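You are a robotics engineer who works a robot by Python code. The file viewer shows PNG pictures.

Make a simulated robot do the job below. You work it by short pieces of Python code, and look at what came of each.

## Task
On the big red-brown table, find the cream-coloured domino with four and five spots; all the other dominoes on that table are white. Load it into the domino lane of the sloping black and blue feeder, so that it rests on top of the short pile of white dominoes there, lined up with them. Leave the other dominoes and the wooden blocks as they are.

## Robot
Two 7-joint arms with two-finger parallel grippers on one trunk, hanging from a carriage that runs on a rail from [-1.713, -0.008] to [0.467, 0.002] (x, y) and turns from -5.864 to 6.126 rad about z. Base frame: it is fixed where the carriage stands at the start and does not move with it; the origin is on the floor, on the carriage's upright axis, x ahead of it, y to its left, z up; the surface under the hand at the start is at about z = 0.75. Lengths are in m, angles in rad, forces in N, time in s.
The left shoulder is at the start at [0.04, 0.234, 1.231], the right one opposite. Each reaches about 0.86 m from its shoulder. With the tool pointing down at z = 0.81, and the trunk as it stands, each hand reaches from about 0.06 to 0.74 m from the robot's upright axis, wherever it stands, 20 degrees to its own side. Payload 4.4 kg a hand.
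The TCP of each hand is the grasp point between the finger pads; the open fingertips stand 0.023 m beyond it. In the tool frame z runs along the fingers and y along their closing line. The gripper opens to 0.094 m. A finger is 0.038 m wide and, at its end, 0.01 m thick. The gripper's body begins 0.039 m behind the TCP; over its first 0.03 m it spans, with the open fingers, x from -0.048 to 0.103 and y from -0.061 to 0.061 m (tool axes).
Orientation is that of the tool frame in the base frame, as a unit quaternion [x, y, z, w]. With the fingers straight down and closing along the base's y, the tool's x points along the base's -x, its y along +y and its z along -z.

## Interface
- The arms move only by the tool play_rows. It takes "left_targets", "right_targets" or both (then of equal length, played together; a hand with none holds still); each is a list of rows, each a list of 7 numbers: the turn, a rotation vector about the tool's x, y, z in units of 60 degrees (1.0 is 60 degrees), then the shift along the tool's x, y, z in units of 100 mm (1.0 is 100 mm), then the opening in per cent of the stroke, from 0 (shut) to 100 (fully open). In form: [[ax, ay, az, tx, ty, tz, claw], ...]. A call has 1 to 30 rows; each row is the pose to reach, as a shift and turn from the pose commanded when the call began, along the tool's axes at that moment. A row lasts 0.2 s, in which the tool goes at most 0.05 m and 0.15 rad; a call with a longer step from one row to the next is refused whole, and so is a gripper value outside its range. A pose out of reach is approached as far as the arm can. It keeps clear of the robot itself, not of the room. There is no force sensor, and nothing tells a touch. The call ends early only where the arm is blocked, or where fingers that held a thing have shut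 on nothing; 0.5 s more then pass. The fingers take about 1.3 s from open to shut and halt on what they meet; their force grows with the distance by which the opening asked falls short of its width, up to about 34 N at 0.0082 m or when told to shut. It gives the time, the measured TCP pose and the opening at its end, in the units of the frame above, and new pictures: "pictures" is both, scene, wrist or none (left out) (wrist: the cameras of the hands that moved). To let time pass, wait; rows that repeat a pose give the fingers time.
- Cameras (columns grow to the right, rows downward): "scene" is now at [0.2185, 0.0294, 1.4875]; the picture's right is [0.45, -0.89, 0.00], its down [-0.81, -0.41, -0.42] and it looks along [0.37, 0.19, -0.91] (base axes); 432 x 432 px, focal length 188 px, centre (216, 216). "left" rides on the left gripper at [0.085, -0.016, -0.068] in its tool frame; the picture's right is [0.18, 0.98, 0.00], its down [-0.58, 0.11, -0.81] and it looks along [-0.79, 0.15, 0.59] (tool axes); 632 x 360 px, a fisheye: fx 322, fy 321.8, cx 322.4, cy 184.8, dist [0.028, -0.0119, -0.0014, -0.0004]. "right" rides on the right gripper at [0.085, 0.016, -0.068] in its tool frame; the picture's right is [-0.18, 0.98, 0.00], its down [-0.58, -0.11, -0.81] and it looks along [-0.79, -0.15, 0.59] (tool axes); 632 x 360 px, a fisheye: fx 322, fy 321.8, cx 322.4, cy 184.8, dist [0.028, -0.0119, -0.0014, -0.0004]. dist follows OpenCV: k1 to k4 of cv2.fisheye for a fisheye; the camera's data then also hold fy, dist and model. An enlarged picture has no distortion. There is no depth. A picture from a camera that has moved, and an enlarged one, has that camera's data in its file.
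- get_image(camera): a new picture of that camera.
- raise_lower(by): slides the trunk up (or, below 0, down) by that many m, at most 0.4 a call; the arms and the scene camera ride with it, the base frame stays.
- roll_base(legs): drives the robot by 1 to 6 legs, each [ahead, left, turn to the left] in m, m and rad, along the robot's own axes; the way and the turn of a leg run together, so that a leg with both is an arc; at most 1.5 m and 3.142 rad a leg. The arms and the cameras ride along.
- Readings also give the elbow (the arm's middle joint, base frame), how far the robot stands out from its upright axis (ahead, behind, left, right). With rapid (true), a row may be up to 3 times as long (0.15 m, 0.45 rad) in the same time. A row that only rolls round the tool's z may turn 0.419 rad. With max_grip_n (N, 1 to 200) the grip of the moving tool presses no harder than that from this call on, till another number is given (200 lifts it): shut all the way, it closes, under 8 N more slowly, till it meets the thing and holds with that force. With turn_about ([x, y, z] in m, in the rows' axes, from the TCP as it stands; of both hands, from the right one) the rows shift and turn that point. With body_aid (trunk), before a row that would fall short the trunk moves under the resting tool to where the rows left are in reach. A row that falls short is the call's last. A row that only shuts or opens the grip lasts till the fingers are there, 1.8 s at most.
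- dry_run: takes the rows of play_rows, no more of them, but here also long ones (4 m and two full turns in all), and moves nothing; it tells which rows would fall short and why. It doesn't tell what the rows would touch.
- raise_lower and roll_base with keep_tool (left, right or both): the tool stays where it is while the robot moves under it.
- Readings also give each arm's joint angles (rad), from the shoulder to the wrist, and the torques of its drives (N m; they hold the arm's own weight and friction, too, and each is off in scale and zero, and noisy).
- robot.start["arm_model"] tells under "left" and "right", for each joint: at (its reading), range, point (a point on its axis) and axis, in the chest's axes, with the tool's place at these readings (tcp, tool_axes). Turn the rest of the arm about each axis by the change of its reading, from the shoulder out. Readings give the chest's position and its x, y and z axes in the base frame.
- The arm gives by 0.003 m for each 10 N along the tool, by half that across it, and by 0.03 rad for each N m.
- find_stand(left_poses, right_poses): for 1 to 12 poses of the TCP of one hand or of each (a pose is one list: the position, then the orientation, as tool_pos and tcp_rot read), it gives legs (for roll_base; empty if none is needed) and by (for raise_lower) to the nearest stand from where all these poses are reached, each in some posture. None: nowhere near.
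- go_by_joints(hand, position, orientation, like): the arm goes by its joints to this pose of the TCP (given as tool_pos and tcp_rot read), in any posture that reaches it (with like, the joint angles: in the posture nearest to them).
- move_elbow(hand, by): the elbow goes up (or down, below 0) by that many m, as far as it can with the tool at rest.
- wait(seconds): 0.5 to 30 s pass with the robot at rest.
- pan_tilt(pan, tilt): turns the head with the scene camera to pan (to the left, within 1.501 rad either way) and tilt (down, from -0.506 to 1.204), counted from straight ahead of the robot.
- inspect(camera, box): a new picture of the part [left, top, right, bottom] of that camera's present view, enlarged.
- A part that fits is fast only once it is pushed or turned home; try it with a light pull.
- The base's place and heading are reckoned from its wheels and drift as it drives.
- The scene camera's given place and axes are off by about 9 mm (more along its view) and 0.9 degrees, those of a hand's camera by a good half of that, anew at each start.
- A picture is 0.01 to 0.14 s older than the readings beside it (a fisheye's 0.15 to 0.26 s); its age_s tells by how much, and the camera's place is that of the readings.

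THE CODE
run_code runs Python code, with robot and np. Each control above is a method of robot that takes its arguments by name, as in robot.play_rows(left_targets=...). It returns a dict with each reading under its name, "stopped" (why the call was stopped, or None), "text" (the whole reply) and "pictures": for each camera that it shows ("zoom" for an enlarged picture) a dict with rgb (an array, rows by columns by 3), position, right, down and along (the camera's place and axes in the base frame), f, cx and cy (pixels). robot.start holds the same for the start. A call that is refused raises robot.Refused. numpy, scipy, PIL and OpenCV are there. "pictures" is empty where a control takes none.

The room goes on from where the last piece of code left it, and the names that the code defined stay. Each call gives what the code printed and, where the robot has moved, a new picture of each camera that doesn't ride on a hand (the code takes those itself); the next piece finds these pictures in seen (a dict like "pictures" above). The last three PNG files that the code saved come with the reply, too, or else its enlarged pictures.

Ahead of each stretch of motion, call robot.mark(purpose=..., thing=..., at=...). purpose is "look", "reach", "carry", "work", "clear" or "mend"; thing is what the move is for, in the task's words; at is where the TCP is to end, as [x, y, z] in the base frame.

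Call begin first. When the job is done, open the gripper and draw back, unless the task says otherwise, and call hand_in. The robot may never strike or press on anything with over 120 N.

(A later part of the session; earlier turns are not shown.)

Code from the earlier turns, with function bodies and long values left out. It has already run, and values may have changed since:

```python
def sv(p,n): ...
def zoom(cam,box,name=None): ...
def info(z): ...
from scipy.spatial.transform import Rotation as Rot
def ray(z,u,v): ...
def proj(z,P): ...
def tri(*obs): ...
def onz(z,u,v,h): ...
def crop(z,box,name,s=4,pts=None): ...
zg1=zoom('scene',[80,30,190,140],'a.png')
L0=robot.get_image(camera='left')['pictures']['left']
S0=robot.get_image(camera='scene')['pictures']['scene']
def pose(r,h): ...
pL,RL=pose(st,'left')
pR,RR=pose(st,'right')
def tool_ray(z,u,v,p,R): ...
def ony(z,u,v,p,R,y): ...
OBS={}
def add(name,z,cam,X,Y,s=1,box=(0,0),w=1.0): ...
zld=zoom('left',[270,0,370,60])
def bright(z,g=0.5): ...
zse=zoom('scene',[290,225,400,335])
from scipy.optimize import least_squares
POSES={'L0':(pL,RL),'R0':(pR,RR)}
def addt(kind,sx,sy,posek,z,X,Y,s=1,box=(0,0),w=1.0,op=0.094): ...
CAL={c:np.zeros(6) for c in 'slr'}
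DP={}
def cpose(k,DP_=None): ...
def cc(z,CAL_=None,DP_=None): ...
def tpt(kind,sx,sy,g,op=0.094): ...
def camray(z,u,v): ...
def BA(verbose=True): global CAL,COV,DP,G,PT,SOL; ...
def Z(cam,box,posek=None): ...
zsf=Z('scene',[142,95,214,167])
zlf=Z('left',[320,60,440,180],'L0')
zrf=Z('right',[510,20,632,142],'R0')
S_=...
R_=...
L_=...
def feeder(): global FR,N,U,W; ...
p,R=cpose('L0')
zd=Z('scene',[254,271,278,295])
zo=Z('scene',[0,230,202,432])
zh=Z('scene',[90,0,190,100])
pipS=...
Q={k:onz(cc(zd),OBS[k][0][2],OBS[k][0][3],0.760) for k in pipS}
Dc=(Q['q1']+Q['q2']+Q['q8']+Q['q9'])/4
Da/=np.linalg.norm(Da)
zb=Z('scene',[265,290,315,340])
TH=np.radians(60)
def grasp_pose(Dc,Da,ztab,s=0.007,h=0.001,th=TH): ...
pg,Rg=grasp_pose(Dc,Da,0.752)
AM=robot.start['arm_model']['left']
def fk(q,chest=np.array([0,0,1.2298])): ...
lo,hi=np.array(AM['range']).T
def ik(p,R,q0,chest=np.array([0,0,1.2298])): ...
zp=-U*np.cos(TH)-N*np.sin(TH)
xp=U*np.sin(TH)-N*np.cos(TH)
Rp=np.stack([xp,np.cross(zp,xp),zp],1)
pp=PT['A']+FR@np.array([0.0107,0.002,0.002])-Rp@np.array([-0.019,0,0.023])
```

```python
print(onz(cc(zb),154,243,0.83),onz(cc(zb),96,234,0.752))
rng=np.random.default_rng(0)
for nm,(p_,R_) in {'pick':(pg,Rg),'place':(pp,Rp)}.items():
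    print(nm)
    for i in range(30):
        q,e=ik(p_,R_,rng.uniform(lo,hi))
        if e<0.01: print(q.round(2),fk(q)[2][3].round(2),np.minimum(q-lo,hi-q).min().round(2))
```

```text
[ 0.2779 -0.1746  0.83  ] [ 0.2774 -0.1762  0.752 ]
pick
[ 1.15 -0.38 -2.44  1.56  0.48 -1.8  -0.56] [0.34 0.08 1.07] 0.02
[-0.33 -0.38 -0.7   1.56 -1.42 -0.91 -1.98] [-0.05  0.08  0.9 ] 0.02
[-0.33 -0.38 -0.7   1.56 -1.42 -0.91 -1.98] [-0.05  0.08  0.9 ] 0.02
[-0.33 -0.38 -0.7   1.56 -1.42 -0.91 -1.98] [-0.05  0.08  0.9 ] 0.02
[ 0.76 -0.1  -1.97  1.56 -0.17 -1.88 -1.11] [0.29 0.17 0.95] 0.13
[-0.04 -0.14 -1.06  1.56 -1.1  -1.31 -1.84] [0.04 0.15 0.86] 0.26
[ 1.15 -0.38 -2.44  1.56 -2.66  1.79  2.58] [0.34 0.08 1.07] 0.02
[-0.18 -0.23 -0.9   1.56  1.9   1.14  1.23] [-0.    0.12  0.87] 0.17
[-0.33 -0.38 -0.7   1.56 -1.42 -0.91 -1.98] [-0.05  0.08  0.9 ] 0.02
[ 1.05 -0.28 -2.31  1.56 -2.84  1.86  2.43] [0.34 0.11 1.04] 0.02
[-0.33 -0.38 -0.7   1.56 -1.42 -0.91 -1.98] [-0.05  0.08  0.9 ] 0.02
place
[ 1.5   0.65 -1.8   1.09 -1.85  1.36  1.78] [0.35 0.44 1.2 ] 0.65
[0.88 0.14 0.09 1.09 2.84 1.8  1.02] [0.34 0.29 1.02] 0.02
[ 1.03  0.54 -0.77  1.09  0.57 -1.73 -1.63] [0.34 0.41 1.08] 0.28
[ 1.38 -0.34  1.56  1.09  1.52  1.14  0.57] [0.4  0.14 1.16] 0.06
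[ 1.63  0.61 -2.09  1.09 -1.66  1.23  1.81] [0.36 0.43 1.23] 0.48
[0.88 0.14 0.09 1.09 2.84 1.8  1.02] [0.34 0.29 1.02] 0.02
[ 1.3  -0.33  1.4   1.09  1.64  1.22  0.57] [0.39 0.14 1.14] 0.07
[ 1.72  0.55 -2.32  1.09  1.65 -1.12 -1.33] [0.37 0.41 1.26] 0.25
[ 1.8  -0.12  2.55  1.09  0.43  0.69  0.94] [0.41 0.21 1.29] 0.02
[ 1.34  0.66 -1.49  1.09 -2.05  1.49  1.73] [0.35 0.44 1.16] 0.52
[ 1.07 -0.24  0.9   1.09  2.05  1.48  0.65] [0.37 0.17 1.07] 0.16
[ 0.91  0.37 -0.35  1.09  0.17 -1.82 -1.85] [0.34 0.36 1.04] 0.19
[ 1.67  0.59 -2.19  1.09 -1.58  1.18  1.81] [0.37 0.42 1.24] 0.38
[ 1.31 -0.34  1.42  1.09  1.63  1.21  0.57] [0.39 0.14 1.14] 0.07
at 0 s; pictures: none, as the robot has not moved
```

```python
AML=robot.start['arm_model']['left'];AMR=robot.start['arm_model']['right']
AM=AMR
def Rz(a): return Rot.from_rotvec([0,0,a]).as_matrix()
for nm,(p_,R_) in {'pick':(pg,Rg),'place50':(Rz(-.87)@pp,Rz(-.87)@Rp),'place65':(Rz(-1.13)@pp,Rz(-1.13)@Rp)}.items():
    print(nm)
    for i in range(25):
        q,e=ik(p_,R_,rng.uniform(lo,hi))
        if e<0.01: print(q.round(2),fk(q)[2][3].round(2),np.minimum(q-lo,hi-q).min().round(2))
def rows_from(p0,R0,path):
    return [list(Rot.from_matrix(R0.T@R).as_rotvec()/np.radians(60))+list(R0.T@(p-p0)/0.1)+[float(g)] for p,R,g in path]
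def Ry(a): return Rot.from_rotvec([0,a,0]).as_matrix()
Rdown=np.diag([1.,-1,-1])
def ori(yaw,tilt): return Rz(yaw)@Ry(-tilt)@Rdown
yawg=np.arctan2(Da[1],Da[0]); print(np.abs(ori(yawg,TH)-Rg).max())
for hand,(p0,R0_) in {'left':(pL,RL),'right':(pR,RR)}.items():
  for y0 in (np.pi,-np.pi):
    path=[(p0+(pg+[0,0,.1]-p0)*t,ori(y0+(yawg-y0)*t,TH*t),50) for t in np.linspace(0,1,25)[1:]]+[(pg+[0,0,.05],Rg,50),(pg,Rg,50)]
    r=robot.dry_run(**{hand+'_targets':rows_from(p0,R0_,path)}); print(hand,y0,r['text'])
```

```text
pick
[-0.35  0.3  -0.58  2.07  2.53  0.73  0.77] [-0.06 -0.33  0.88] 0.33
[-0.29  0.38 -0.68  2.07  2.49  0.8   0.91] [-0.04 -0.36  0.88] 0.38
[-0.56 -0.38 -0.03  2.07  0.22 -0.53  2.48] [-0.12 -0.09  0.92] 0.02
[-0.56 -0.38 -0.03  2.07  0.22 -0.53  2.48] [-0.12 -0.09  0.92] 0.02
[-0.05  0.57 -1.    2.07  2.44  1.    1.23] [ 0.04 -0.42  0.9 ] 0.42
[-0.56 -0.38 -0.03  2.07  0.22 -0.53  2.48] [-0.12 -0.09  0.92] 0.02
[ 0.64  0.66 -1.85  2.07 -0.6  -1.4  -1.36] [ 0.22 -0.44  0.97] 0.45
[ 0.79  0.61 -2.03  2.07 -0.55 -1.48 -1.25] [ 0.26 -0.43  0.99] 0.45
[ 0.29  0.68 -1.43  2.07 -0.68 -1.22 -1.62] [ 0.13 -0.44  0.93] 0.45
[-0.15  0.51 -0.87  2.07 -0.7  -0.92 -2.02] [ 0.01 -0.4   0.89] 0.45
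[ 0.84  0.59 -2.09  2.07 -0.53 -1.51 -1.2 ] [ 0.27 -0.42  1.  ] 0.45
[ 0.57  0.67 -1.77  2.07 -0.62 -1.37 -1.42] [ 0.2  -0.44  0.96] 0.45
[-0.51 -0.03 -0.29  2.07  2.84  0.54  0.16] [-0.11 -0.22  0.89] 0.02
[-0.56 -0.38 -0.03  2.07  0.22 -0.53  2.48] [-0.12 -0.09  0.92] 0.02
place50
[ 0.96 -0.02  0.23  0.96 -0.02 -1.6   2.6 ] [ 0.36 -0.23  1.04] 0.38
[ 0.95  0.13 -0.1   0.96 -2.84  1.57 -0.37] [ 0.36 -0.28  1.04] 0.02
[ 1.25  0.5  -1.23  0.96 -1.91  1.2   0.02] [ 0.37 -0.39  1.13] 0.81
[ 1.49  0.51 -1.8   0.96 -1.49  0.96  0.05] [ 0.38 -0.39  1.2 ] 0.76
[ 0.95  0.14 -0.13  0.96 -2.82  1.57 -0.36] [ 0.36 -0.28  1.04] 0.04
[ 1.59 -0.33  2.05  0.96 -1.53 -1.03  2.02] [ 0.4  -0.14  1.22] 0.08
[ 1.35  0.52 -1.48  0.96 -1.74  1.1   0.05] [ 0.37 -0.39  1.16] 0.91
[ 1.72 -0.23  2.4   0.96 -1.86 -0.85  2.04] [ 0.41 -0.17  1.26] 0.16
[ 1.52  0.5  -1.87  0.96 -1.44  0.93  0.05] [ 0.38 -0.39  1.2 ] 0.7
[ 1.14 -0.29  0.95  0.96 -0.68 -1.47  2.25] [ 0.38 -0.15  1.09] 0.11
[ 1.1   0.42 -0.85  0.96 -2.19  1.35 -0.06] [ 0.36 -0.37  1.09] 0.65
[ 1.09 -0.26  0.82  0.96  2.57  1.51 -0.84] [ 0.38 -0.16  1.08] 0.14
[ 1.75  0.34 -2.55  0.95  2.41 -0.66  2.98] [ 0.4  -0.34  1.27] 0.02
[ 0.95  0.05  0.07  0.96  0.14 -1.59  2.68] [ 0.36 -0.26  1.04] 0.32
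[ 1.13 -0.29  0.92  0.96 -0.65 -1.48  2.26] [ 0.38 -0.15  1.09] 0.12
place65
[ 1.01  0.9  -0.97  1.31  1.15 -1.27 -2.98] [ 0.26 -0.51  1.11] 0.02
[ 1.07 -0.16  1.07  1.31 -0.66 -1.62  2.09] [ 0.37 -0.2   1.06] 0.24
[ 1.24 -0.23  1.37  1.31 -0.9  -1.47  1.95] [ 0.39 -0.18  1.11] 0.18
[ 1.01  0.9  -0.96  1.31  1.15 -1.27 -2.98] [ 0.26 -0.51  1.11] 0.02
[ 1.55  0.95 -1.88  1.31 -1.58  0.91  0.25] [ 0.28 -0.52  1.21] 0.68
[ 1.16 -0.21  1.24  1.31  2.34  1.54 -1.14] [ 0.39 -0.19  1.09] 0.2
[ 1.24 -0.23  1.38  1.31  2.23  1.46 -1.2 ] [ 0.39 -0.18  1.12] 0.17
[ 0.85  0.03  0.63  1.31 -0.23 -1.76  2.39] [ 0.34 -0.26  1.  ] 0.25
[ 1.06  0.92 -1.06  1.31 -1.94  1.23  0.18] [ 0.26 -0.52  1.12] 0.78
[ 1.01  0.9  -0.96  1.31  1.15 -1.27 -2.98] [ 0.26 -0.51  1.11] 0.02
[ 1.38 -0.24  1.6   1.31 -1.07 -1.34  1.86] [ 0.4  -0.18  1.16] 0.16
[ 0.8   0.75 -0.51  1.31 -2.24  1.47  0.04] [ 0.26 -0.48  1.05] 0.54
[ 1.    0.9  -0.95  1.31 -2.    1.28  0.15] [ 0.26 -0.51  1.11] 0.73
[ 1.79  0.86 -2.33  1.31 -1.32  0.71  0.22] [ 0.3  -0.5   1.27] 0.23
[ 1.71 -0.13  2.17  1.31 -1.49 -0.96  1.74] [ 0.41 -0.21  1.26] 0.27
[ 1.49  0.96 -1.79  1.31 -1.63  0.95  0.25] [ 0.28 -0.52  1.2 ] 0.78
[ 1.51 -0.22  1.81  1.31 -1.22 -1.21  1.8 ] [ 0.41 -0.18  1.2 ] 0.18
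1.6653345369377348e-16
left 3.141592653589793 left hand would fall short: row 9, 10, 11, 12, 13, 14, 15, 16, 17, 18, 19, 20, 21, 22, 23, 24, 25, 26 (row 9: joint 1, 2 at its end (1 is at the shoulder); short by 0.011 m and 0.052 rad; another posture of the arm reaches the last pose; with body_aid the robot looks for a place from which the rows are in reach)
left -3.141592653589793 left hand would fall short: row 13, 14, 15, 16, 17, 18, 19, 20, 21, 22, 23, 24, 25, 26 (row 13: joint 2, 7 at its end (1 is at the shoulder); short by 0.008 m and 0.052 rad; another posture of the arm reaches the last pose; with body_aid the robot looks for a place from which the rows are in reach)
right 3.141592653589793 right hand would fall short: row 21, 22, 23, 24, 25, 26 (row 21: joint 5 at its end (1 is at the shoulder); short by 0.013 m and 0.105 rad; another posture of the arm reaches the last pose; with body_aid the robot looks for a place from which the rows are in reach)
right -3.141592653589793 right hand would fall short: row 11, 12, 13, 14, 15, 16, 17, 18, 19, 20, 21, 22, 23, 24, 25, 26 (row 11: joint 6, 7 at its end (1 is at the shoulder); short by 0.014 m and 0.14 rad; another posture of the arm reaches the last pose; with body_aid the robot looks for a place from which the rows are in reach)
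at 0 s; pictures: scene
```

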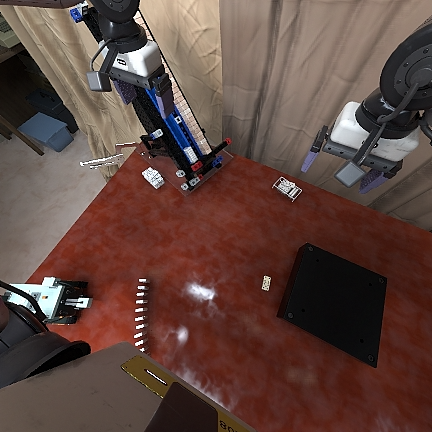

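```python
AM=AML
for dz in (-0.03,0,0.05,0.1):
    ch=np.array([0,0,1.2298+dz]); print(dz)
    for q3 in (-1.2,-1.5,-1.7,-1.9,-2.1):
        q,e=ik(pg,Rg,np.array([-.9*q3-1,0,q3,1.5,-q3-2.15,-1.7,-1.4]),ch); print(q.round(2),fk(q,ch)[2][3].round(2),round(e,3))
ph=pg+np.array([0.0,0.02,0.13])
qh,e=ik(ph,Rg,np.array([0.7,0,-1.9,1.7,-.3,-1.7,-1.3])); print(qh,e,fk(qh)[2][3])
q0=np.array(AML['at'])
for t in np.linspace(0,1,11):
    a,b,c=fk(q0+(qh-q0)*t); d=(ph-pL)/np.linalg.norm(ph-pL); print(a.round(2),b[:,2].round(2),c[3].round(2),np.linalg.norm(np.cross(a-pL,d)).round(2))
```

```text
-0.03
[ 0.21 -0.05 -1.33  1.64 -0.85 -1.61 -1.74] [0.12 0.18 0.84] 0.0
[ 0.41 -0.02 -1.54  1.64 -0.64 -1.77 -1.57] [0.19 0.19 0.86] 0.0
[ 0.55 -0.03 -1.68  1.64 -0.48 -1.85 -1.44] [0.23 0.19 0.88] 0.0
[ 0.68 -0.05 -1.82  1.64 -0.32 -1.91 -1.29] [0.27 0.18 0.9 ] 0.0
[ 0.8  -0.09 -1.94  1.64 -0.15 -1.94 -1.15] [0.3  0.17 0.93] 0.0
0
[ 0.2  -0.05 -1.33  1.56 -0.86 -1.55 -1.68] [0.12 0.18 0.87] 0.0
[ 0.39 -0.03 -1.55  1.56 -0.65 -1.71 -1.51] [0.18 0.19 0.88] 0.0
[ 0.52 -0.03 -1.7   1.56 -0.5  -1.79 -1.39] [0.22 0.19 0.9 ] 0.0
[ 0.65 -0.06 -1.84  1.56 -0.33 -1.85 -1.25] [0.26 0.18 0.93] 0.0
[ 0.76 -0.1  -1.97  1.56 -0.17 -1.88 -1.11] [0.29 0.17 0.95] 0.0
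0.05
[ 0.18 -0.07 -1.33  1.39 -0.89 -1.46 -1.55] [0.12 0.18 0.92] 0.0
[ 0.36 -0.05 -1.57  1.39 -0.67 -1.6  -1.41] [0.17 0.19 0.93] 0.0
[ 0.48 -0.05 -1.72  1.39 -0.52 -1.68 -1.29] [0.21 0.18 0.95] 0.0
[ 0.6  -0.08 -1.87  1.39 -0.35 -1.74 -1.17] [0.24 0.17 0.97] 0.0
[ 0.71 -0.12 -2.02  1.39 -0.19 -1.77 -1.04] [0.27 0.16 0.99] 0.0
0.1
[ 0.18 -0.11 -1.34  1.19 -0.92 -1.36 -1.42] [0.11 0.16 0.97] 0.0
[ 0.34 -0.09 -1.58  1.19 -0.69 -1.49 -1.29] [0.16 0.17 0.98] 0.0
[ 0.44 -0.1  -1.75  1.19 -0.53 -1.56 -1.19] [0.19 0.17 0.99] 0.0
[ 0.55 -0.13 -1.91  1.19 -0.37 -1.61 -1.09] [0.22 0.16 1.01] 0.0
[ 0.64 -0.17 -2.06  1.19 -0.21 -1.65 -0.97] [0.25 0.15 1.03] 0.0
[ 0.5071 -0.0043 -1.5001  1.9367 -0.5959 -1.9871 -1.7563] 0.00037926397342736277 [0.2238 0.2015 0.9036]
[0.51 0.34 1.24] [ 0.  0. -1.] [0.22 0.48 1.45] 0.0
[0.47 0.48 1.18] [-0.02  0.14 -0.99] [0.16 0.55 1.4 ] 0.14
[0.41 0.58 1.1 ] [-0.11  0.23 -0.97] [0.11 0.59 1.33] 0.28
[0.35 0.62 1.  ] [-0.21  0.29 -0.93] [0.08 0.61 1.25] 0.39
[0.32 0.6  0.9 ] [-0.28  0.33 -0.9 ] [0.06 0.6  1.16] 0.46
[0.3  0.54 0.81] [-0.28  0.39 -0.88] [0.06 0.58 1.07] 0.49
[0.31 0.44 0.75] [-0.18  0.45 -0.87] [0.08 0.53 1.  ] 0.46
[0.34 0.31 0.72] [ 0.02  0.48 -0.88] [0.11 0.46 0.94] 0.39
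[0.36 0.17 0.75] [ 0.3   0.44 -0.84] [0.15 0.38 0.9 ] 0.29
[0.37 0.03 0.81] [ 0.6   0.32 -0.73] [0.19 0.29 0.89] 0.15
[ 0.34 -0.09  0.91] [ 0.85  0.14 -0.5 ] [0.22 0.2  0.9 ] 0.0
at 0 s; pictures: none, as the robot has not moved
```

```python
AM=AMR
yawp=np.arctan2(U[1],U[0]); tiltp=TH-np.radians(40); print(np.abs(ori(yawp,tiltp)-Rp).max())
for hd,bx,dz in [(45,0,0),(55,0,0),(65,0,0),(55,0,.08),(45,.1,0.05),(30,.2,.05),(45,.2,0.05),(20,.3,.05),(75,0,0.05)]:
    h=np.radians(hd); T=lambda p:Rz(-h)@(p-np.array([bx,0,dz]))
    a=T(pg+[0,0,.1])
    path=[(pR+(a-pR)*t,ori(np.pi+(yawg-h-np.pi)*t,TH*t),50) for t in np.linspace(0,1,13)[1:]]+[(T(pg),Rz(-h)@Rg,50),(a,Rz(-h)@Rg,50)]
    b=T(pp+0.08*N)
    path+=[(a+(b-a)*t,ori(yawg-h+(yawp-yawg)*t,TH+(tiltp-TH)*t),50) for t in np.linspace(0,1,11)[1:]]+[(T(pp),Rz(-h)@Rp,50)]
    r=robot.dry_run(right_targets=rows_from(pR,RR,path)); print(hd,bx,dz,r['text'])
    q=np.array(AMR['at'])
    for i,(p_,R_,g) in enumerate(path):
        q,e=ik(p_,R_,q)
        if i in (12,24): print('   ',q.round(2),(Rz(h)@fk(q)[2][3]+[bx,0,dz]).round(2),round(e,3))
```

```text
0.0010015406859137932
45 0 0 right hand would fall short: row 7, 8, 9, 10, 11, 12, 13, 14, 15, 16, 17, 18, 19, 20 (row 7: joint 4 at its end (1 is at the shoulder); short by 0.047 m and 0.332 rad; another posture of the arm reaches the last pose; with body_aid the robot looks for a place from which the rows are in reach)
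    [-0.91 -0.38  0.38  2.19 -2.84  0.17 -0.18] [-0.08 -0.23  0.99] 0.351
    [ 1.49  0.34 -1.82  0.8  -1.42  0.97 -0.05] [0.52 0.05 1.19] 0.0
55 0 0 right hand would fall short: row 6, 7, 8, 9, 10, 11, 12, 13, 14, 15, 16, 17, 18, 19, 20, 21, 22 (row 6: joint 4 at its end (1 is at the shoulder); short by 0.034 m and 0.244 rad; another posture of the arm reaches the last pose; with body_aid the robot looks for a place from which the rows are in reach)
    [-1.01 -0.38  0.45  2.17 -2.84  0.08 -0.01] [-0.05 -0.26  1.02] 0.516
    [ 0.97  0.5  -0.63  1.1  -2.31  1.45 -0.06] [0.52 0.04 1.06] 0.0
65 0 0 right hand would fall short: row 5, 6, 7, 8, 9, 10, 11, 12, 13, 14, 15, 16, 17, 18, 19, 20, 21, 22, 23 (row 5: joint 4 at its end (1 is at the shoulder); short by 0.01 m and 0.052 rad; another posture of the arm reaches the last pose; with body_aid the robot looks for a place from which the rows are in reach)
    [ 1.73  2.55 -2.55  2.49 -2.84  0.94  1.3 ] [ 0.31 -0.42  1.16] 2.437
    [ 1.74  0.9  -2.23  1.31 -1.4   0.76  0.23] [0.59 0.05 1.25] 0.0
55 0 0.08 right hand would fall short: row 6, 7, 8, 9, 10, 11, 12, 13, 14, 15, 16, 17, 18, 19, 20, 21, 22 (row 6: joint 4 at its end (1 is at the shoulder); short by 0.032 m and 0.209 rad; another posture of the arm reaches the last pose; with body_aid the robot looks for a place from which the rows are in reach)
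    [-0.88 -0.38  0.36  1.94 -1.66 -0.22 -1.29] [-0.04 -0.23  1.06] 0.003
    [ 1.38  0.62 -1.84  1.02  1.56 -0.81 -2.98] [0.55 0.05 1.24] 0.098
45 0.1 0.05 right hand would fall short: row 6, 7, 8, 9, 10, 11, 12, 13, 14, 15, 16, 17, 18, 19, 20 (row 6: joint 4 at its end (1 is at the shoulder); short by 0.034 m and 0.209 rad; another posture of the arm reaches the last pose; with body_aid the robot looks for a place from which the rows are in reach)
    [-1.07 -0.15 -0.09  2.02 -1.74 -0.55 -1.23] [ 0.03 -0.32  1.08] 0.0
    [ 0.99  0.32 -0.95  1.18  0.85 -1.34 -2.98] [0.58 0.02 1.09] 0.0
30 0.2 0.05 right hand would fall short: row 6, 7, 8, 9, 10, 11, 12, 13, 14, 15, 16, 17, 18, 19, 20 (row 6: joint 4 at its end (1 is at the shoulder); short by 0.033 m and 0.192 rad; another posture of the arm reaches the last pose; with body_aid the robot looks for a place from which the rows are in reach)
    [-0.97  0.25 -0.61  1.95 -1.68 -0.97 -1.26] [ 0.14 -0.39  1.05] 0.0
    [ 0.92 -0.08 -0.95  1.15  0.62 -1.44 -2.98] [0.59 0.02 1.07] 0.0
45 0.2 0.05 right hand would fall short: row 5, 6, 7, 8, 9, 10, 11, 12, 13, 14, 15, 16, 17, 18, 19, 20 (row 5: joint 4 at its end (1 is at the shoulder); short by 0.006 m and 0.035 rad; another posture of the arm reaches the last pose; with body_aid the robot looks for a place from which the rows are in reach)
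    [-0.98  0.25 -0.68  1.9  -1.65 -1.26 -1.12] [ 0.24 -0.39  1.05] 0.0
    [ 0.71  0.12 -0.62  1.46  0.45 -1.62 -2.98] [0.6  0.03 1.01] 0.0
20 0.3 0.05 right hand would fall short: row 6, 7, 8, 9, 10, 11, 12, 13, 14, 15, 16, 17, 18, 19, 20 (row 6: joint 4 at its end (1 is at the shoulder); short by 0.052 m and 0.279 rad; another posture of the arm reaches the last pose; with body_aid the robot looks for a place from which the rows are in reach)
    [-0.97  0.32 -0.82  1.83 -1.83 -1.07 -1.18] [ 0.18 -0.4   1.06] 0.0
    [ 0.75 -0.35 -0.96  1.2   0.39 -1.53 -2.98] [0.6  0.02 1.04] 0.0
75 0 0.05 right hand would fall short: row 5, 6, 7, 8, 9, 10, 11, 12, 13, 14, 15, 16, 17, 18, 19, 20, 21, 22, 23, 24, 25 (row 5: joint 4 at its end (1 is at the shoulder); short by 0.039 m and 0.244 rad; another posture of the arm reaches the last pose; with body_aid the robot looks for a place from which the rows are in reach)
    [-1.12 -0.38  0.3   2.   -1.64 -0.51 -1.01] [ 0.03 -0.28  1.1 ] 0.001
    [ 0.55  1.05 -0.53  1.41  1.07 -1.24 -2.98] [0.58 0.02 1.12] 0.001
at 0 s; pictures: scene
```

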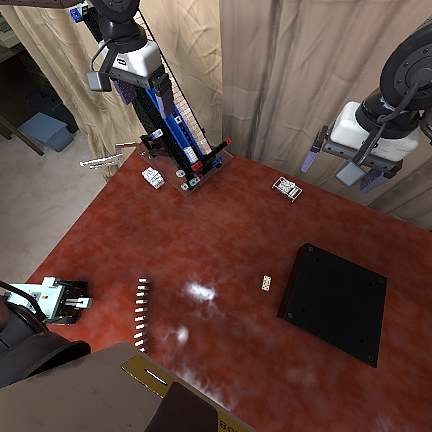

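```python
AM=AML
import itertools
def bez(a,v,b,t): return (1-t)**2*a+2*t*(1-t)*v+t*t*b
for dz in (0.0,0.08):
  T=lambda p:p-np.array([0,0,dz])
  a=T(pg+[0,0.02,.1]); b=T(pp+0.08*N)
  for via in [(0.42,0.13,1.05),(0.55,0.1,1.0),(0.5,0.35,0.9),(0.35,0.4,0.9),(0.3,0.5,0.9),(0.55,0.3,0.95),(0.25,0.3,1.0),(0.45,0.55,0.9)]:
    via=np.array(via)
    path=[(bez(pL,via,a,t),ori(np.pi+(yawg-np.pi)*t,TH*t),50) for t in np.linspace(0,1,15)[1:]]+[(T(pg),Rg,50),(a,Rg,50)]
    path+=[(a+(b-a)*t,ori(yawg+(yawp-yawg)*t,TH+(tiltp-TH)*t),50) for t in np.linspace(0,1,11)[1:]]+[(T(pp),Rp,50)]
    r=robot.dry_run(left_targets=rows_from(pL,RL,path)); print(dz,via,r['text'][:220])
```

```text
0.0 [0.42 0.13 1.05] left hand would fall short: row 6, 7, 8, 9, 10, 11, 12, 13, 14, 15, 16, 17, 18, 19, 20, 21, 22, 23, 24, 25, 26, 27 (row 6: joint 1, 2 at its end (1 is at the shoulder); short by 0.035 m and 0.175 rad; another posture of 
0.0 [0.55 0.1  1.  ] left hand would fall short: row 5, 6, 7, 8, 9, 10, 11, 12, 13, 14, 15, 16, 17, 18, 19, 20, 21, 22, 23, 24, 25, 26, 27 (row 5: joint 1, 2 at its end (1 is at the shoulder); short by 0.04 m and 0.192 rad; another posture o
0.0 [0.5  0.35 0.9 ] left hand would fall short: row 7, 8, 9, 10, 11, 12, 13, 14, 15, 16, 17, 18, 19, 20, 21, 22, 23, 24, 25, 26, 27 (row 7: joint 1, 2 at its end (1 is at the shoulder); short by 0.039 m and 0.209 rad; another posture of the
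0.0 [0.35 0.4  0.9 ] left hand would fall short: row 8, 9, 10, 11, 12, 13, 14, 15, 16, 17, 18, 19, 20, 21, 22, 23, 24, 25, 26, 27 (row 8: joint 1, 2 at its end (1 is at the shoulder); short by 0.044 m and 0.227 rad; another posture of the ar
0.0 [0.3 0.5 0.9] left hand would fall short: row 8, 9, 10, 11, 12, 13, 14, 15, 16, 17, 18, 19, 20, 21, 22, 23, 24, 25, 26, 27 (row 8: joint 1, 2 at its end (1 is at the shoulder); short by 0.012 m and 0.052 rad; another posture of the ar
0.0 [0.55 0.3  0.95] left hand would fall short: row 6, 7, 8, 9, 10, 11, 12, 13, 14, 15, 16, 17, 18, 19, 20, 21, 22, 23, 24, 25, 26, 27 (row 6: joint 1, 2 at its end (1 is at the shoulder); short by 0.015 m and 0.087 rad; another posture of 
0.0 [0.25 0.3  1.  ] left hand would fall short: row 7, 8, 9, 10, 11, 12, 13, 14, 15, 16, 17, 18, 19, 20, 21, 22, 23, 24, 25, 26, 27 (row 7: joint 1, 2 at its end (1 is at the shoulder); short by 0.007 m and 0.035 rad; another posture of the
0.0 [0.45 0.55 0.9 ] left hand would fall short: row 8, 9, 10, 11, 12, 13, 14, 15, 16, 17, 18, 19, 20, 21, 22, 23, 24, 25, 26, 27 (row 8: joint 1, 2 at its end (1 is at the shoulder); short by 0.005 m and 0.017 rad; another posture of the ar
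0.08 [0.42 0.13 1.05] left hand would fall short: row 6, 7, 8, 9, 10, 11, 12, 13, 14, 15, 16, 17, 18, 19, 20, 21, 22, 23, 24, 25, 26, 27 (row 6: joint 1, 2 at its end (1 is at the shoulder); short by 0.041 m and 0.192 rad; another posture of 
0.08 [0.55 0.1  1.  ] left hand would fall short: row 5, 6, 7, 8, 9, 10, 11, 12, 13, 14, 15, 16, 17, 18, 19, 20, 21, 22, 23, 24, 25, 26, 27 (row 5: joint 1, 2 at its end (1 is at the shoulder); short by 0.044 m and 0.209 rad; another posture 
0.08 [0.5  0.35 0.9 ] left hand would fall short: row 6, 7, 8, 9, 10, 11, 12, 13, 14, 15, 16, 17, 18, 19, 20, 21, 22, 23, 24, 25, 26, 27 (row 6: joint 1, 2 at its end (1 is at the shoulder); short by 0.007 m and 0.035 rad; another posture of 
0.08 [0.35 0.4  0.9 ] left hand would fall short: row 7, 8, 9, 10, 11, 12, 13, 14, 15, 16, 17, 18, 19, 20, 21, 22, 23, 24, 25, 26, 27 (row 7: joint 1, 2 at its end (1 is at the shoulder); short by 0.013 m and 0.052 rad; another posture of the
0.08 [0.3 0.5 0.9] left hand would fall short: row 8, 9, 10, 11, 12, 13, 14, 15, 16, 17, 18, 19, 20, 21, 22, 23, 24, 25, 26, 27 (row 8: joint 1, 2 at its end (1 is at the shoulder); short by 0.029 m and 0.14 rad; another posture of the arm
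0.08 [0.55 0.3  0.95] left hand would fall short: row 6, 7, 8, 9, 10, 11, 12, 13, 14, 15, 16, 17, 18, 19, 20, 21, 22, 23, 24, 25, 26, 27 (row 6: joint 1, 2 at its end (1 is at the shoulder); short by 0.023 m and 0.122 rad; another posture of 
0.08 [0.25 0.3  1.  ] left hand would fall short: row 7, 8, 9, 10, 11, 12, 13, 14, 15, 16, 17, 18, 19, 20, 21, 22, 23, 24, 25, 26, 27 (row 7: joint 1, 2 at its end (1 is at the shoulder); short by 0.015 m and 0.07 rad; another posture of the 
0.08 [0.45 0.55 0.9 ] left hand would fall short: row 8, 9, 10, 11, 12, 13, 14, 15, 16, 17, 18, 19, 20, 21, 22, 23, 24, 25, 26, 27 (row 8: joint 1, 2 at its end (1 is at the shoulder); short by 0.024 m and 0.105 rad; another posture of the ar
at 0 s; pictures: scene
```

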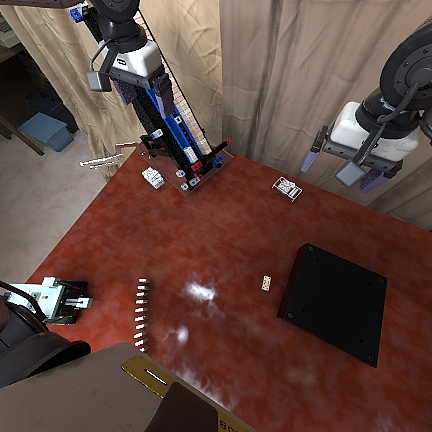

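```python
def P7(p,R): return [float(x) for x in list(p)+list(Rot.from_matrix(R).as_quat())]
for dz in (0,0.05,0.08):
    for nm,(p_,R_) in {'pick':(pg,Rg),'hover':(pg+[0,0,.08],Rg),'place':(pp,Rp)}.items():
        print(dz,nm,robot.find_stand(left_poses=[P7(p_-[0,0,dz],R_)])['text'].replace('\n',' '))
res=[]
for x,y,z,t in itertools.product((0.3,0.4,0.5),(0.1,0.2,0.3,0.4),(0.92,1.0,1.1),(0.3,0.6,1.0)):
    p_=np.array([x,y,z]);R_=ori(np.pi+(yawg-np.pi)*t,TH*t)
    for q3 in (-0.8,-1.6):
        q,e=ik(p_,R_,np.array([-.9*q3-.5,1.0,q3,1.9,1-1.5*t,-1.5,-1.0*t]))
        if e>0.01: continue
        d=(p_-pL)/np.linalg.norm(p_-pL); A_=np.array([fk(q0+(q-q0)*s)[0] for s in np.linspace(0,1,11)])
        res.append((np.linalg.norm(np.cross(A_-pL,d),axis=1).max(),A_[:,2].min(),x,y,z,t,q.round(2)))
res.sort(key=lambda r:r[0])
for r in res[:20]: print(r)
```

```text
0 pick legs: [] by: 0.0
0 hover legs: [] by: 0.0
0 place legs: [[0.0704, 0.0003, 0.0]] by: 0.0
0.05 pick legs: [] by: -0.1
0.05 hover legs: [] by: 0.0
0.05 place legs: [[0.0697, 0.0003, 0.0]] by: -0.1
0.08 pick legs: [] by: -0.1
0.08 hover legs: [] by: 0.0
0.08 place legs: [[0.0697, 0.0003, 0.0]] by: -0.1
(np.float64(0.13233274107412077), np.float64(0.9999832826438401), 0.3, 0.4, 1.0, 0.3, array([ 0.41,  1.35, -0.57,  2.36,  1.32, -1.93, -0.  ]))
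(np.float64(0.13951081851100403), np.float64(1.0998916368117169), 0.3, 0.4, 1.1, 0.3, array([ 1.25,  1.45, -1.14,  2.39,  1.64, -1.99,  0.04]))
(np.float64(0.14375165449226598), np.float64(1.0989048074691525), 0.3, 0.4, 1.1, 0.3, array([ 1.34,  1.45, -1.24,  2.39,  1.64, -1.97,  0.04]))
(np.float64(0.1567911331312518), np.float64(0.9199879517667262), 0.3, 0.4, 0.92, 0.3, array([ 0.27,  1.27, -0.64,  2.27,  1.1 , -1.81, -0.04]))
(np.float64(0.1733428819131368), np.float64(0.9999847302622069), 0.3, 0.4, 1.0, 0.3, array([ 1.15,  1.44, -1.39,  2.36,  1.37, -1.76,  0.04]))
(np.float64(0.17363998811257586), np.float64(1.0927166659041738), 0.5, 0.4, 1.1, 1.0, array([ 0.62,  1.35, -0.68,  2.27,  0.47, -1.12, -1.96]))
(np.float64(0.1760491357656757), np.float64(1.088847704891347), 0.3, 0.3, 1.1, 0.3, array([ 1.41,  1.15, -1.29,  2.47,  1.77, -1.99,  0.45]))
(np.float64(0.17732776723369537), np.float64(1.0884374615977244), 0.3, 0.3, 1.1, 0.3, array([ 1.45,  1.16, -1.34,  2.47,  1.77, -1.97,  0.45]))
(np.float64(0.17842247961482502), np.float64(0.9199877296092693), 0.3, 0.4, 0.92, 0.6, array([ 0.25,  1.21, -0.8 ,  2.42,  0.51, -1.97, -0.81]))
(np.float64(0.17944683106286327), np.float64(0.9999863568265218), 0.4, 0.4, 1.0, 1.0, array([ 0.22,  1.56, -0.81,  2.44, -0.07, -1.02, -1.46]))
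(np.float64(0.18057139295379873), np.float64(1.0852887335019452), 0.4, 0.4, 1.1, 0.3, array([ 1.46,  1.24, -1.37,  2.07,  1.57, -1.99, -0.07]))
(np.float64(0.18059269050558466), np.float64(1.085287550509753), 0.4, 0.4, 1.1, 0.3, array([ 1.46,  1.24, -1.37,  2.07,  1.57, -1.99, -0.07]))
(np.float64(0.18303494344827959), np.float64(1.0658008937159162), 0.4, 0.4, 1.1, 0.6, array([ 1.7 ,  1.23, -1.71,  2.3 ,  1.15, -1.99, -0.81]))
(np.float64(0.183051835307037), np.float64(1.0657893641317533), 0.4, 0.4, 1.1, 0.6, array([ 1.7 ,  1.23, -1.71,  2.3 ,  1.15, -1.99, -0.81]))
(np.float64(0.1912504690812538), np.float64(0.9982659277921299), 0.3, 0.3, 1.0, 0.3, array([ 0.9 ,  1.11, -1.1 ,  2.44,  1.4 , -1.99,  0.38]))
(np.float64(0.19486079296519868), np.float64(0.999974953704174), 0.4, 0.4, 1.0, 0.3, array([ 0.83,  1.16, -0.89,  2.05,  1.28, -1.99, -0.12]))
(np.float64(0.19603185951351892), np.float64(0.9199897177190877), 0.3, 0.4, 0.92, 0.3, array([ 1.  ,  1.38, -1.49,  2.27,  1.19, -1.6 ,  0.05]))
(np.float64(0.19952357004098908), np.float64(0.9971794149365997), 0.3, 0.3, 1.0, 0.3, array([ 1.17,  1.15, -1.41,  2.44,  1.43, -1.85,  0.4 ]))
(np.float64(0.2016414369981753), np.float64(1.0769284998476971), 0.3, 0.2, 1.1, 0.3, array([ 1.54,  0.82, -1.45,  2.44,  1.86, -1.88,  0.78]))
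(np.float64(0.20190761832310655), np.float64(1.0751370639720932), 0.3, 0.2, 1.1, 0.3, array([ 1.4 ,  0.8 , -1.29,  2.44,  1.85, -1.99,  0.81]))
at 0 s; pictures: scene
```

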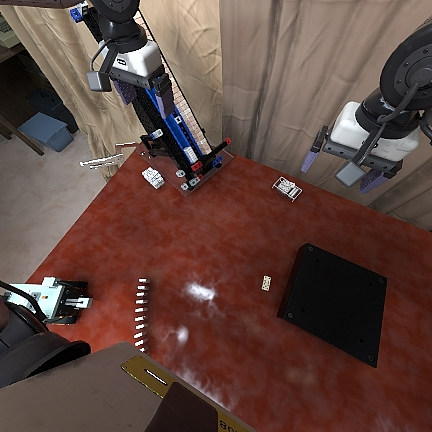

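```python
T=lambda p:p-np.array([0,0,0.08])
print(robot.dry_run(left_targets=rows_from(pL,RL,[(T(pp),Rp,50)]))['text'])
robot.mark(purpose='reach',thing='cream-coloured domino',at=[float(x) for x in pg])
r1=robot.raise_lower(by=0.08); print(r1['text'])
```

```text
left hand would fall short: row 1 (row 1: joint 1, 2 at its end (1 is at the shoulder); short by 0.142 m and 0.681 rad; another posture of the arm reaches the last pose; with body_aid the robot looks for a place from which the rows are in reach)
t: 1.5
left_tool_pos: [0.5075, 0.343, 1.3155]
left_tcp_rot: [0.001, 1.0, 0.0, 0.001]
left_grip_width: 0.094
left_joint angles: [-0.588, 2.367, 0.597, 1.707, 2.196, -1.358, 0.529]
left_joint torques: [17.23, 8.83, 7.76, -3.74, -0.09, -0.21, -0.17]
left_elbow: [0.2167, 0.4854, 1.5271]
right_tool_pos: [0.5122, -0.0717, 1.3084]
right_tcp_rot: [0.0, 1.0, 0.0, 0.0]
right_grip_width: 0.0938
right_joint angles: [1.667, 0.403, -1.248, 1.641, -1.45, 1.922, -1.868]
right_joint torques: [30.18, -0.55, 6.54, -0.39, 0.02, 0.03, 0.01]
right_elbow: [0.3929, -0.3545, 1.3573]
trunk travel left (down, up): [-0.528, 0.242]
robot x, y, heading: [0.002, 0.0028, -0.002]
stands out: [0.56, 0.094, 0.568, 0.429]
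chest position: [-0.0001, -0.0002, 1.3099]
chest axes: [[1.0, 0.0, -0.0001], [0.0, 1.0, 0.0], [0.0001, 0.0, 1.0]]
head pan, tilt: [0.466, 1.141]
at 2 s; pictures: scene
```

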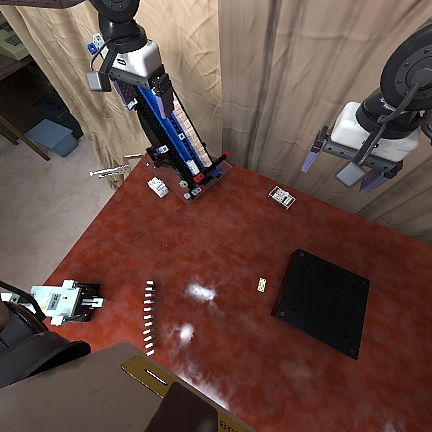

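```python
ch=np.array([0,0,1.31])
for p_,yw,tl in [((0.36,-0.06,0.96),20,45),((0.37,-0.08,0.93),15,50),((0.36,-0.09,0.90),10,55),((0.35,-0.10,0.86),9,60),((0.4,0.0,0.98),30,45)]:
  for q3 in (-1.2,-1.6):
    R_=ori(np.radians(yw),np.radians(tl)); q,e=ik(np.array(p_),R_,np.array([-.9*q3-.9,0.2,q3,1.8,-q3-2,-1.7,-1.4]),ch); print(p_,q.round(2),fk(q,ch)[2][3].round(2),round(e,3))
from scipy.optimize import minimize
p1,_=pose(r1,'left')
def dev(q):
    A_=np.array([fk(q0+(q-q0)*s,ch)[0] for s in np.linspace(0,1,11)]); d=A_[-1]-A_[0]; d/=np.linalg.norm(d)
    return np.linalg.norm(np.cross(A_-A_[0],d),axis=1).max(),A_[:,2].min()-A_[-1,2],A_
def cost(q):
    a,b,_=fk(q,ch); return np.linalg.norm(a-np.array([.37,-.08,.95]))+0.1*Rot.from_matrix(b@Rg.T).magnitude()
for qi in ([0.9,1.1,-1.1,2.3,1.4,-1.8,0.3],[0.3,1.2,-.8,2.3,0.3,-1.3,-1.3],[1.6,.8,-1.6,2.3,1.3,-1.3,-1.]):
    s=minimize(cost,qi,bounds=list(zip(lo+.2,hi-.2)),constraints=[{'type':'ineq','fun':lambda q:[0.18-dev(q)[0],dev(q)[1]+0.03,fk(q,ch)[0][2]-0.95]}],method='SLSQP')
    a,b,c=fk(s.x,ch); print(s.x.round(2),a,b[:,0].round(2),b[:,2].round(2),c[3].round(2),dev(s.x)[:2])
```

```text
(0.36, -0.06, 0.96) [ 0.32 -0.03 -1.19  1.9  -0.54 -1.95 -1.84] [0.17 0.19 0.96] 0.0
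(0.36, -0.06, 0.96) [ 0.38 -0.01 -1.25  1.9  -0.48 -1.99 -1.77] [0.19 0.2  0.97] 0.0
(0.37, -0.08, 0.93) [ 0.32 -0.02 -1.25  1.78 -0.59 -1.8  -1.8 ] [0.17 0.2  0.96] 0.0
(0.37, -0.08, 0.93) [ 0.58  0.03 -1.51  1.78 -0.3  -1.93 -1.52] [0.25 0.21 1.  ] 0.0
(0.36, -0.09, 0.9) [ 0.3   0.   -1.33  1.71 -0.67 -1.68 -1.75] [0.16 0.2  0.95] 0.0
(0.36, -0.09, 0.9) [ 0.57  0.03 -1.6   1.71 -0.39 -1.83 -1.49] [0.24 0.21 0.99] 0.0
(0.35, -0.1, 0.86) [ 0.27 -0.01 -1.39  1.57 -0.78 -1.59 -1.63] [0.15 0.2  0.95] 0.0
(0.35, -0.1, 0.86) [ 0.53 -0.   -1.67  1.57 -0.5  -1.76 -1.4 ] [0.23 0.2  0.98] 0.0
(0.4, 0.0, 0.98) [ 0.3  -0.   -1.    1.95 -0.59 -1.99 -1.91] [0.17 0.21 0.96] 0.0
(0.4, 0.0, 0.98) [ 0.3  -0.   -1.    1.95 -0.59 -1.99 -1.91] [0.17 0.21 0.96] 0.0
[-0.26  0.99 -0.3   2.31  1.3  -0.49 -2.8 ] [0.3451 0.2094 1.0096] [0.8  0.22 0.55] [ 0.48 -0.78 -0.4 ] [0.01 0.54 1.1 ] (np.float64(0.17999980104946073), np.float64(-0.010688948319542924))
[-0.26  0.99 -0.3   2.31  1.3  -0.49 -2.8 ] [0.3452 0.2094 1.0097] [0.8  0.22 0.55] [ 0.49 -0.78 -0.4 ] [0.01 0.54 1.1 ] (np.float64(0.17999998499207562), np.float64(-0.010736297908073622))
[ 2.37 -0.2  -2.35  2.14  1.87 -0.41 -1.15] [ 0.3442 -0.0543  1.117 ] [0.99 0.1  0.1 ] [ 0.11 -0.12 -0.99] [0.31 0.14 1.55] (np.float64(0.1799999861984876), np.float64(0.0))
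at 2 s; pictures: none, as the robot has not moved
```

```python
ph=np.array([0.37,-0.08,0.945]); Rh=ori(np.radians(13),np.radians(54))
qh,e=ik(ph,Rh,np.array([0.36,0,-1.3,1.8,-.55,-1.8,-1.8]),ch); print(qh,e)
try:
    r2=robot.go_by_joints(hand='left',position=P7(ph,Rh)[:3],orientation=P7(ph,Rh)[3:],like=[float(x) for x in qh]); print(r2['text'])
except robot.Refused as ex: print('refused',ex)
```

```text
[ 0.3747 -0.0019 -1.3158  1.8161 -0.6015 -1.8219 -1.7912] 9.788275791509786e-06
t: 7.6
left_tool_pos: [0.3698, -0.0792, 0.945]
left_tcp_rot: [0.885, 0.1, 0.452, -0.052]
left_grip_width: 0.094
left_joint angles: [0.375, -0.002, -1.319, 1.813, -0.604, -1.82, -1.789]
left_joint torques: [10.87, -7.0, 3.47, 7.07, -0.98, 0.07, -0.08]
left_elbow: [0.1839, 0.2042, 0.9671]
right_tool_pos: [0.5122, -0.0716, 1.3079]
right_tcp_rot: [0.0, 1.0, 0.0, 0.0]
right_grip_width: 0.0938
right_joint angles: [1.667, 0.403, -1.248, 1.642, -1.45, 1.922, -1.868]
right_joint torques: [29.1, 0.54, 5.9, -0.03, -0.02, -0.13, 0.04]
right_elbow: [0.3926, -0.3536, 1.3548]
trunk travel left (down, up): [-0.528, 0.242]
robot x, y, heading: [0.002, 0.0028, -0.002]
stands out: [0.56, 0.094, 0.296, 0.429]
chest position: [-0.0004, -0.0004, 1.3107]
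chest axes: [[1.0, 0.0, 0.0], [0.0, 1.0, -0.0001], [0.0, 0.0001, 1.0]]
head pan, tilt: [0.466, 1.141]
at 8 s; pictures: scene
```

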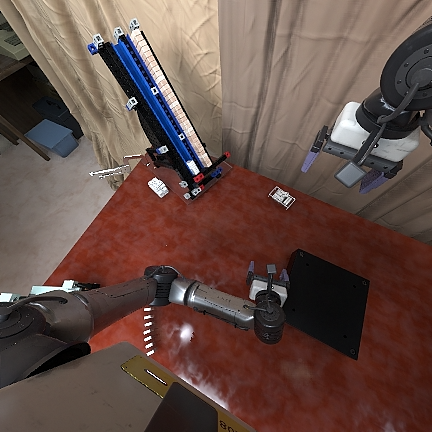

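```python
Mn=np.stack([L0['right'],L0['down'],L0['along']],1)
MT=RL.T@Mn; OT=RL.T@(L0['position']-pL); print(MT,OT)
def shot(k,r):
    z=robot.get_image(camera='left')['pictures']['left']; z['cam']='l'; z['pose']=k
    M=np.stack([z['right'],z['down'],z['along']],1); R=Rot.from_matrix(M@np.linalg.inv(MT)).as_matrix(); p=z['position']-R@OT
    p_,R_=pose(r,'left'); print('cam-derived vs reading',p-p_,Rot.from_matrix(R@R_.T).as_rotvec())
    POSES[k]=(p,R); return z
def Zat(full,P,half,k):
    u,v=proj(cc(full),P)[0]; H,Wd=full['rgb'].shape[:2]
    return Z({'l':'left','s':'scene','r':'right'}[full['cam']],[int(max(0,u-half)),int(max(0,v-half)),int(min(Wd,u+half)),int(min(H,v+half))],k)
L2=shot('L2',r2); crop(bright(L2,.7),[0,0,632,360],'a.png',2)
z2d=Zat(L2,Dc,50,'L2'); sv(z2d,'b.png')
```

```text
[[ 0.1858 -0.5823 -0.7915]
 [ 0.9826  0.1098  0.1499]
 [-0.0004 -0.8055  0.5925]] [ 0.0859 -0.0138 -0.0681]
cam-derived vs reading [-0.0023  0.0008 -0.0009] [ 0.0017 -0.0007 -0.0025]
at 8 s; pictures: a.png, b.png
```

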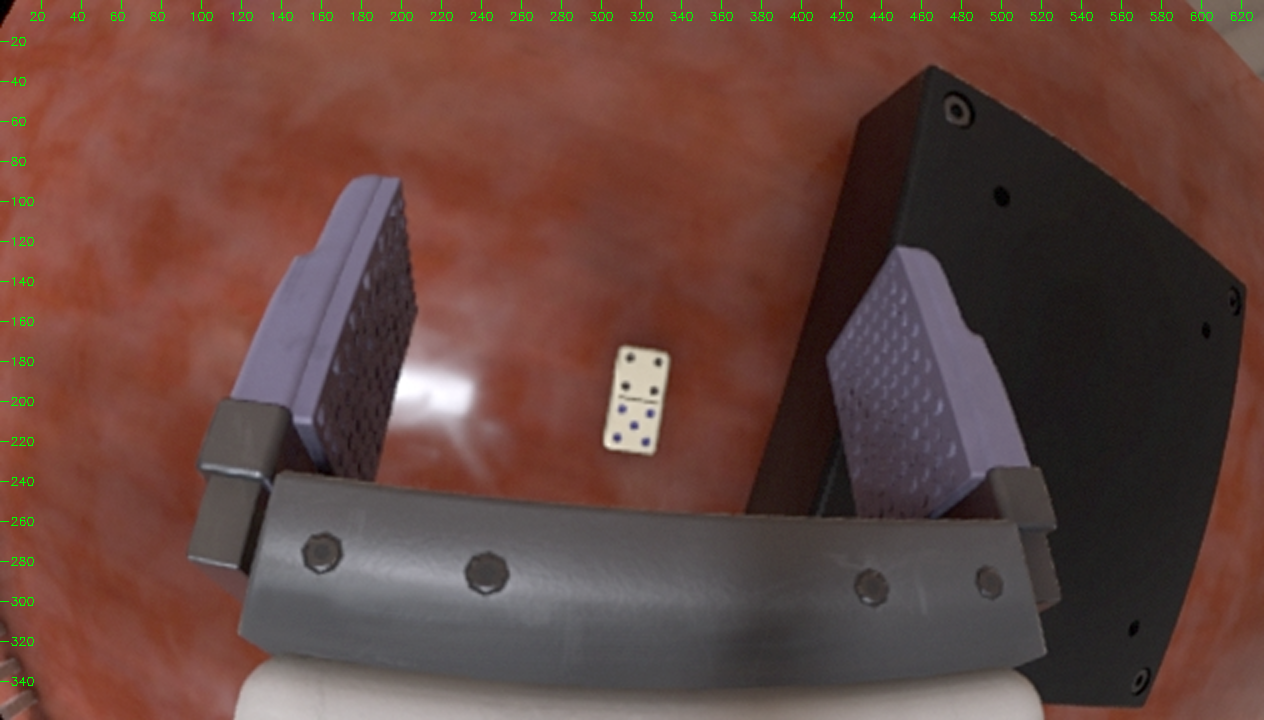

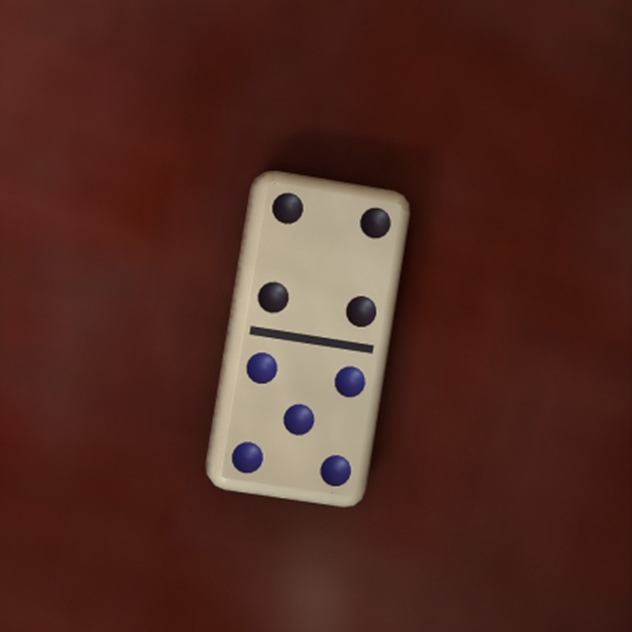

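```python
def fixz(z,k):
    p,R=POSES[k]; M=R@MT; z.update(position=p+R@OT,right=M[:,0],down=M[:,1],along=M[:,2],cam='l',pose=k); return z
def shot(k,r):
    z=robot.get_image(camera='left')['pictures']['left']
    M=np.stack([z['right'],z['down'],z['along']],1); R=Rot.from_matrix(M@np.linalg.inv(MT)).as_matrix(); p=z['position']-R@np.array([.085,-.016,-.068])
    p_,R_=pose(r,'left'); dv=Rot.from_matrix(R@R_.T).as_rotvec(); print('cam-derived vs reading',p-p_,dv)
    POSES[k]=(p_+0.2*(p-p_),Rot.from_rotvec(dv*.4).as_matrix()@R_); return fixz(z,k)
def Z(cam,box,posek=None):
    z=zoom(cam,box); z['cam']=cam[0]; z['pose']=posek
    return fixz(z,posek) if cam=='left' else z
L2=shot('L2',r2); fixz(z2d,'L2')
from scipy import ndimage as ndi
def blobs(z,thr=0.62,amin=100,amax=20000):
    g=z['rgb'][...,1].astype(float); m=g>np.percentile(g,99)*thr
    lab,n=ndi.label(m); big=lab==(1+np.argmax(ndi.sum(m,lab,range(1,n+1))))
    holes=ndi.binary_fill_holes(big)&~big; lab,n=ndi.label(holes); out=[]
    for i in range(1,n+1):
        yy,xx=np.nonzero(lab==i)
        if amin<len(xx)<amax:
            ev=np.linalg.eigvalsh(np.cov(xx,yy))
            if ev[1]/ev[0]<4: out.append((xx.mean(),yy.mean()))
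    return np.array(out)
B=blobs(z2d); print(B)
for k,g in zip(pipS,[(287,208),(375,222),(273,297),(361,311),(261,368),(349,381),(298,419),(247,457),(335,470)]):
    b=B[np.argmin(np.linalg.norm(B-g,axis=1))]; add(k,z2d,'l',*b)
add('h2',L2,'l',1001.5,196.5,2,w=.5);add('h1',L2,'l',1206,330,2,w=.5)
BA(False); print(SOL.cost,CAL,DP,G)
def dom():
    Dc=(PT['q1']+PT['q2']+PT['q8']+PT['q9'])/4; Da=(PT['q1']+PT['q2']-PT['q8']-PT['q9'])/2; print(Dc,Da,np.linalg.norm(Da),np.degrees(np.arctan2(Da[1],Da[0]))); Da[2]=0
    return Dc,Da/np.linalg.norm(Da)
Dc,Da=dom(); print(PT['A'],PT['f1'],PT['h2'])
for u,v in [(228,330),(388,355),(335,179),(288,498)]:
    d=onz(cc(z2d),u,v,Dc[2]-.002)-Dc; print(d@Da,np.cross(Da,d)[2])
print(onz(cc(L2),373,256,0.751),onz(cc(L2),429,60,0.751),onz(cc(L2),465,32,0.83),onz(cc(L2),406,257,0.83))
```

```text
cam-derived vs reading [-0.0014 -0.0013 -0.0001] [ 0.0017 -0.0007 -0.0025]
[[287.1281 207.9683]
 [374.9032 222.5336]
 [272.881  296.9987]
 [360.6563 311.1482]
 [261.3493 367.8373]
 [349.4346 381.4864]
 [298.4326 419.1669]
 [246.8545 457.1599]
 [335.1313 470.3448]]
28.672402731445082 {'s': array([ 0.0072,  0.0022, -0.0043,  0.0102, -0.0107, -0.0067]), 'l': array([-0.0021, -0.0026, -0.0047,  0.0044, -0.0038,  0.0087]), 'r': array([ 0.0016, -0.0027,  0.0047,  0.0039, -0.0045,  0.0032])} {'L0': array([-0.0002,  0.0002, -0.0006,  0.0003,  0.0002,  0.0004]), 'R0': array([ 0.0002, -0.0004,  0.0005,  0.0002,  0.0002, -0.0007]), 'L2': array([ 0.    ,  0.0003,  0.0001,  0.0003, -0.0003, -0.0007])} [ 0.0261  0.0393  0.0216 -0.048   0.0185  0.0478  0.023   0.0183 -0.0279]
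[ 0.3645 -0.106   0.7612] [0.0373 0.0063 0.0007] 0.037829166240524126 9.53284323669911
[0.6561 0.3832 0.9299] [ 0.7427 -0.0861  0.7526] [ 0.5024 -0.2245  0.8287]
-0.0005639331020957594 0.012422182878756472
-0.0005823631129668817 -0.012326288111104826
0.024542671760855107 -3.9496946619233496e-05
-0.024222205665747787 -0.0005849462133208257
[ 0.3279 -0.1777  0.751 ] [ 0.5499 -0.1749  0.751 ] [ 0.5474 -0.1738  0.83  ] [ 0.3433 -0.1748  0.83  ]
at 8 s; pictures: none, as the robot has not moved
```

```python
CMD=[ph.copy(),Rh.copy(),100.]
def line(a,b,n,ease=True):
    out=[]; rv=Rot.from_matrix(b[1]@a[1].T).as_rotvec()
    for t in np.linspace(0,1,n+1)[1:]:
        s=0.5*t+0.5*(3*t*t-2*t**3) if ease else t
        out.append((a[0]+(b[0]-a[0])*s,Rot.from_rotvec(rv*s).as_matrix()@a[1],a[2]+(b[2]-a[2])*t))
    return out
def play(path,**kw):
    global CMD
    rows=[[float(x) for x in r] for r in rows_from(CMD[0],CMD[1],path)]
    d=robot.dry_run(left_targets=rows)['text']
    if 'would fall short' in d: print('NOT RUN',d); return None
    r=robot.play_rows(left_targets=rows,**kw); CMD=list(path[-1]); p,R=pose(r,'left')
    print('stopped',r['stopped'],'t',r['t'],'pos',p,'err mm',((p-CMD[0])*1000).round(1),'rot',Rot.from_matrix(R@CMD[1].T).as_rotvec(),'grip',r['left_grip_width'])
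    print('q',r['left_joint angles'],'tq',r['left_joint torques'],'elbow',r['left_elbow'],'chest',r['chest position']); return r
pg,Rg=grasp_pose(Dc,Da,0.7526); print(pg)
robot.mark(purpose='reach',thing='cream-coloured domino',at=[float(x) for x in pg])
r3=play(line(CMD,(pg+[0,0.002,0.022],Rg,45),9))
L3=shot('L3',r3); crop(bright(L3,.7),[0,0,632,360],'a.png',2)
z3d=Zat(L3,Dc,90,'L3'); sv(z3d,'b.png')
z3s=Z('scene',[225,255,305,335]); crop(bright(z3s,.7),[0,0,432,432],'c.png',2)
```

```text
[ 0.3374 -0.1105  0.7816]
stopped None t 9.9 pos [ 0.3382 -0.1071  0.8032] err mm [ 0.8  1.4 -0.4] rot [ 0.0011 -0.0039  0.0005] grip 0.0422
q [0.281, -0.052, -1.471, 1.361, -0.775, -1.534, -1.45] tq [9.14, -9.4, 2.65, 7.07, -1.1, -0.08, -0.13] elbow [0.1425, 0.1852, 0.9534] chest [-0.0005, -0.0003, 1.3107]
cam-derived vs reading [-0.0034 -0.0006 -0.0006] [ 0.0007  0.0034 -0.0012]
at 10 s; pictures: scene, a.png, b.png, c.png
```

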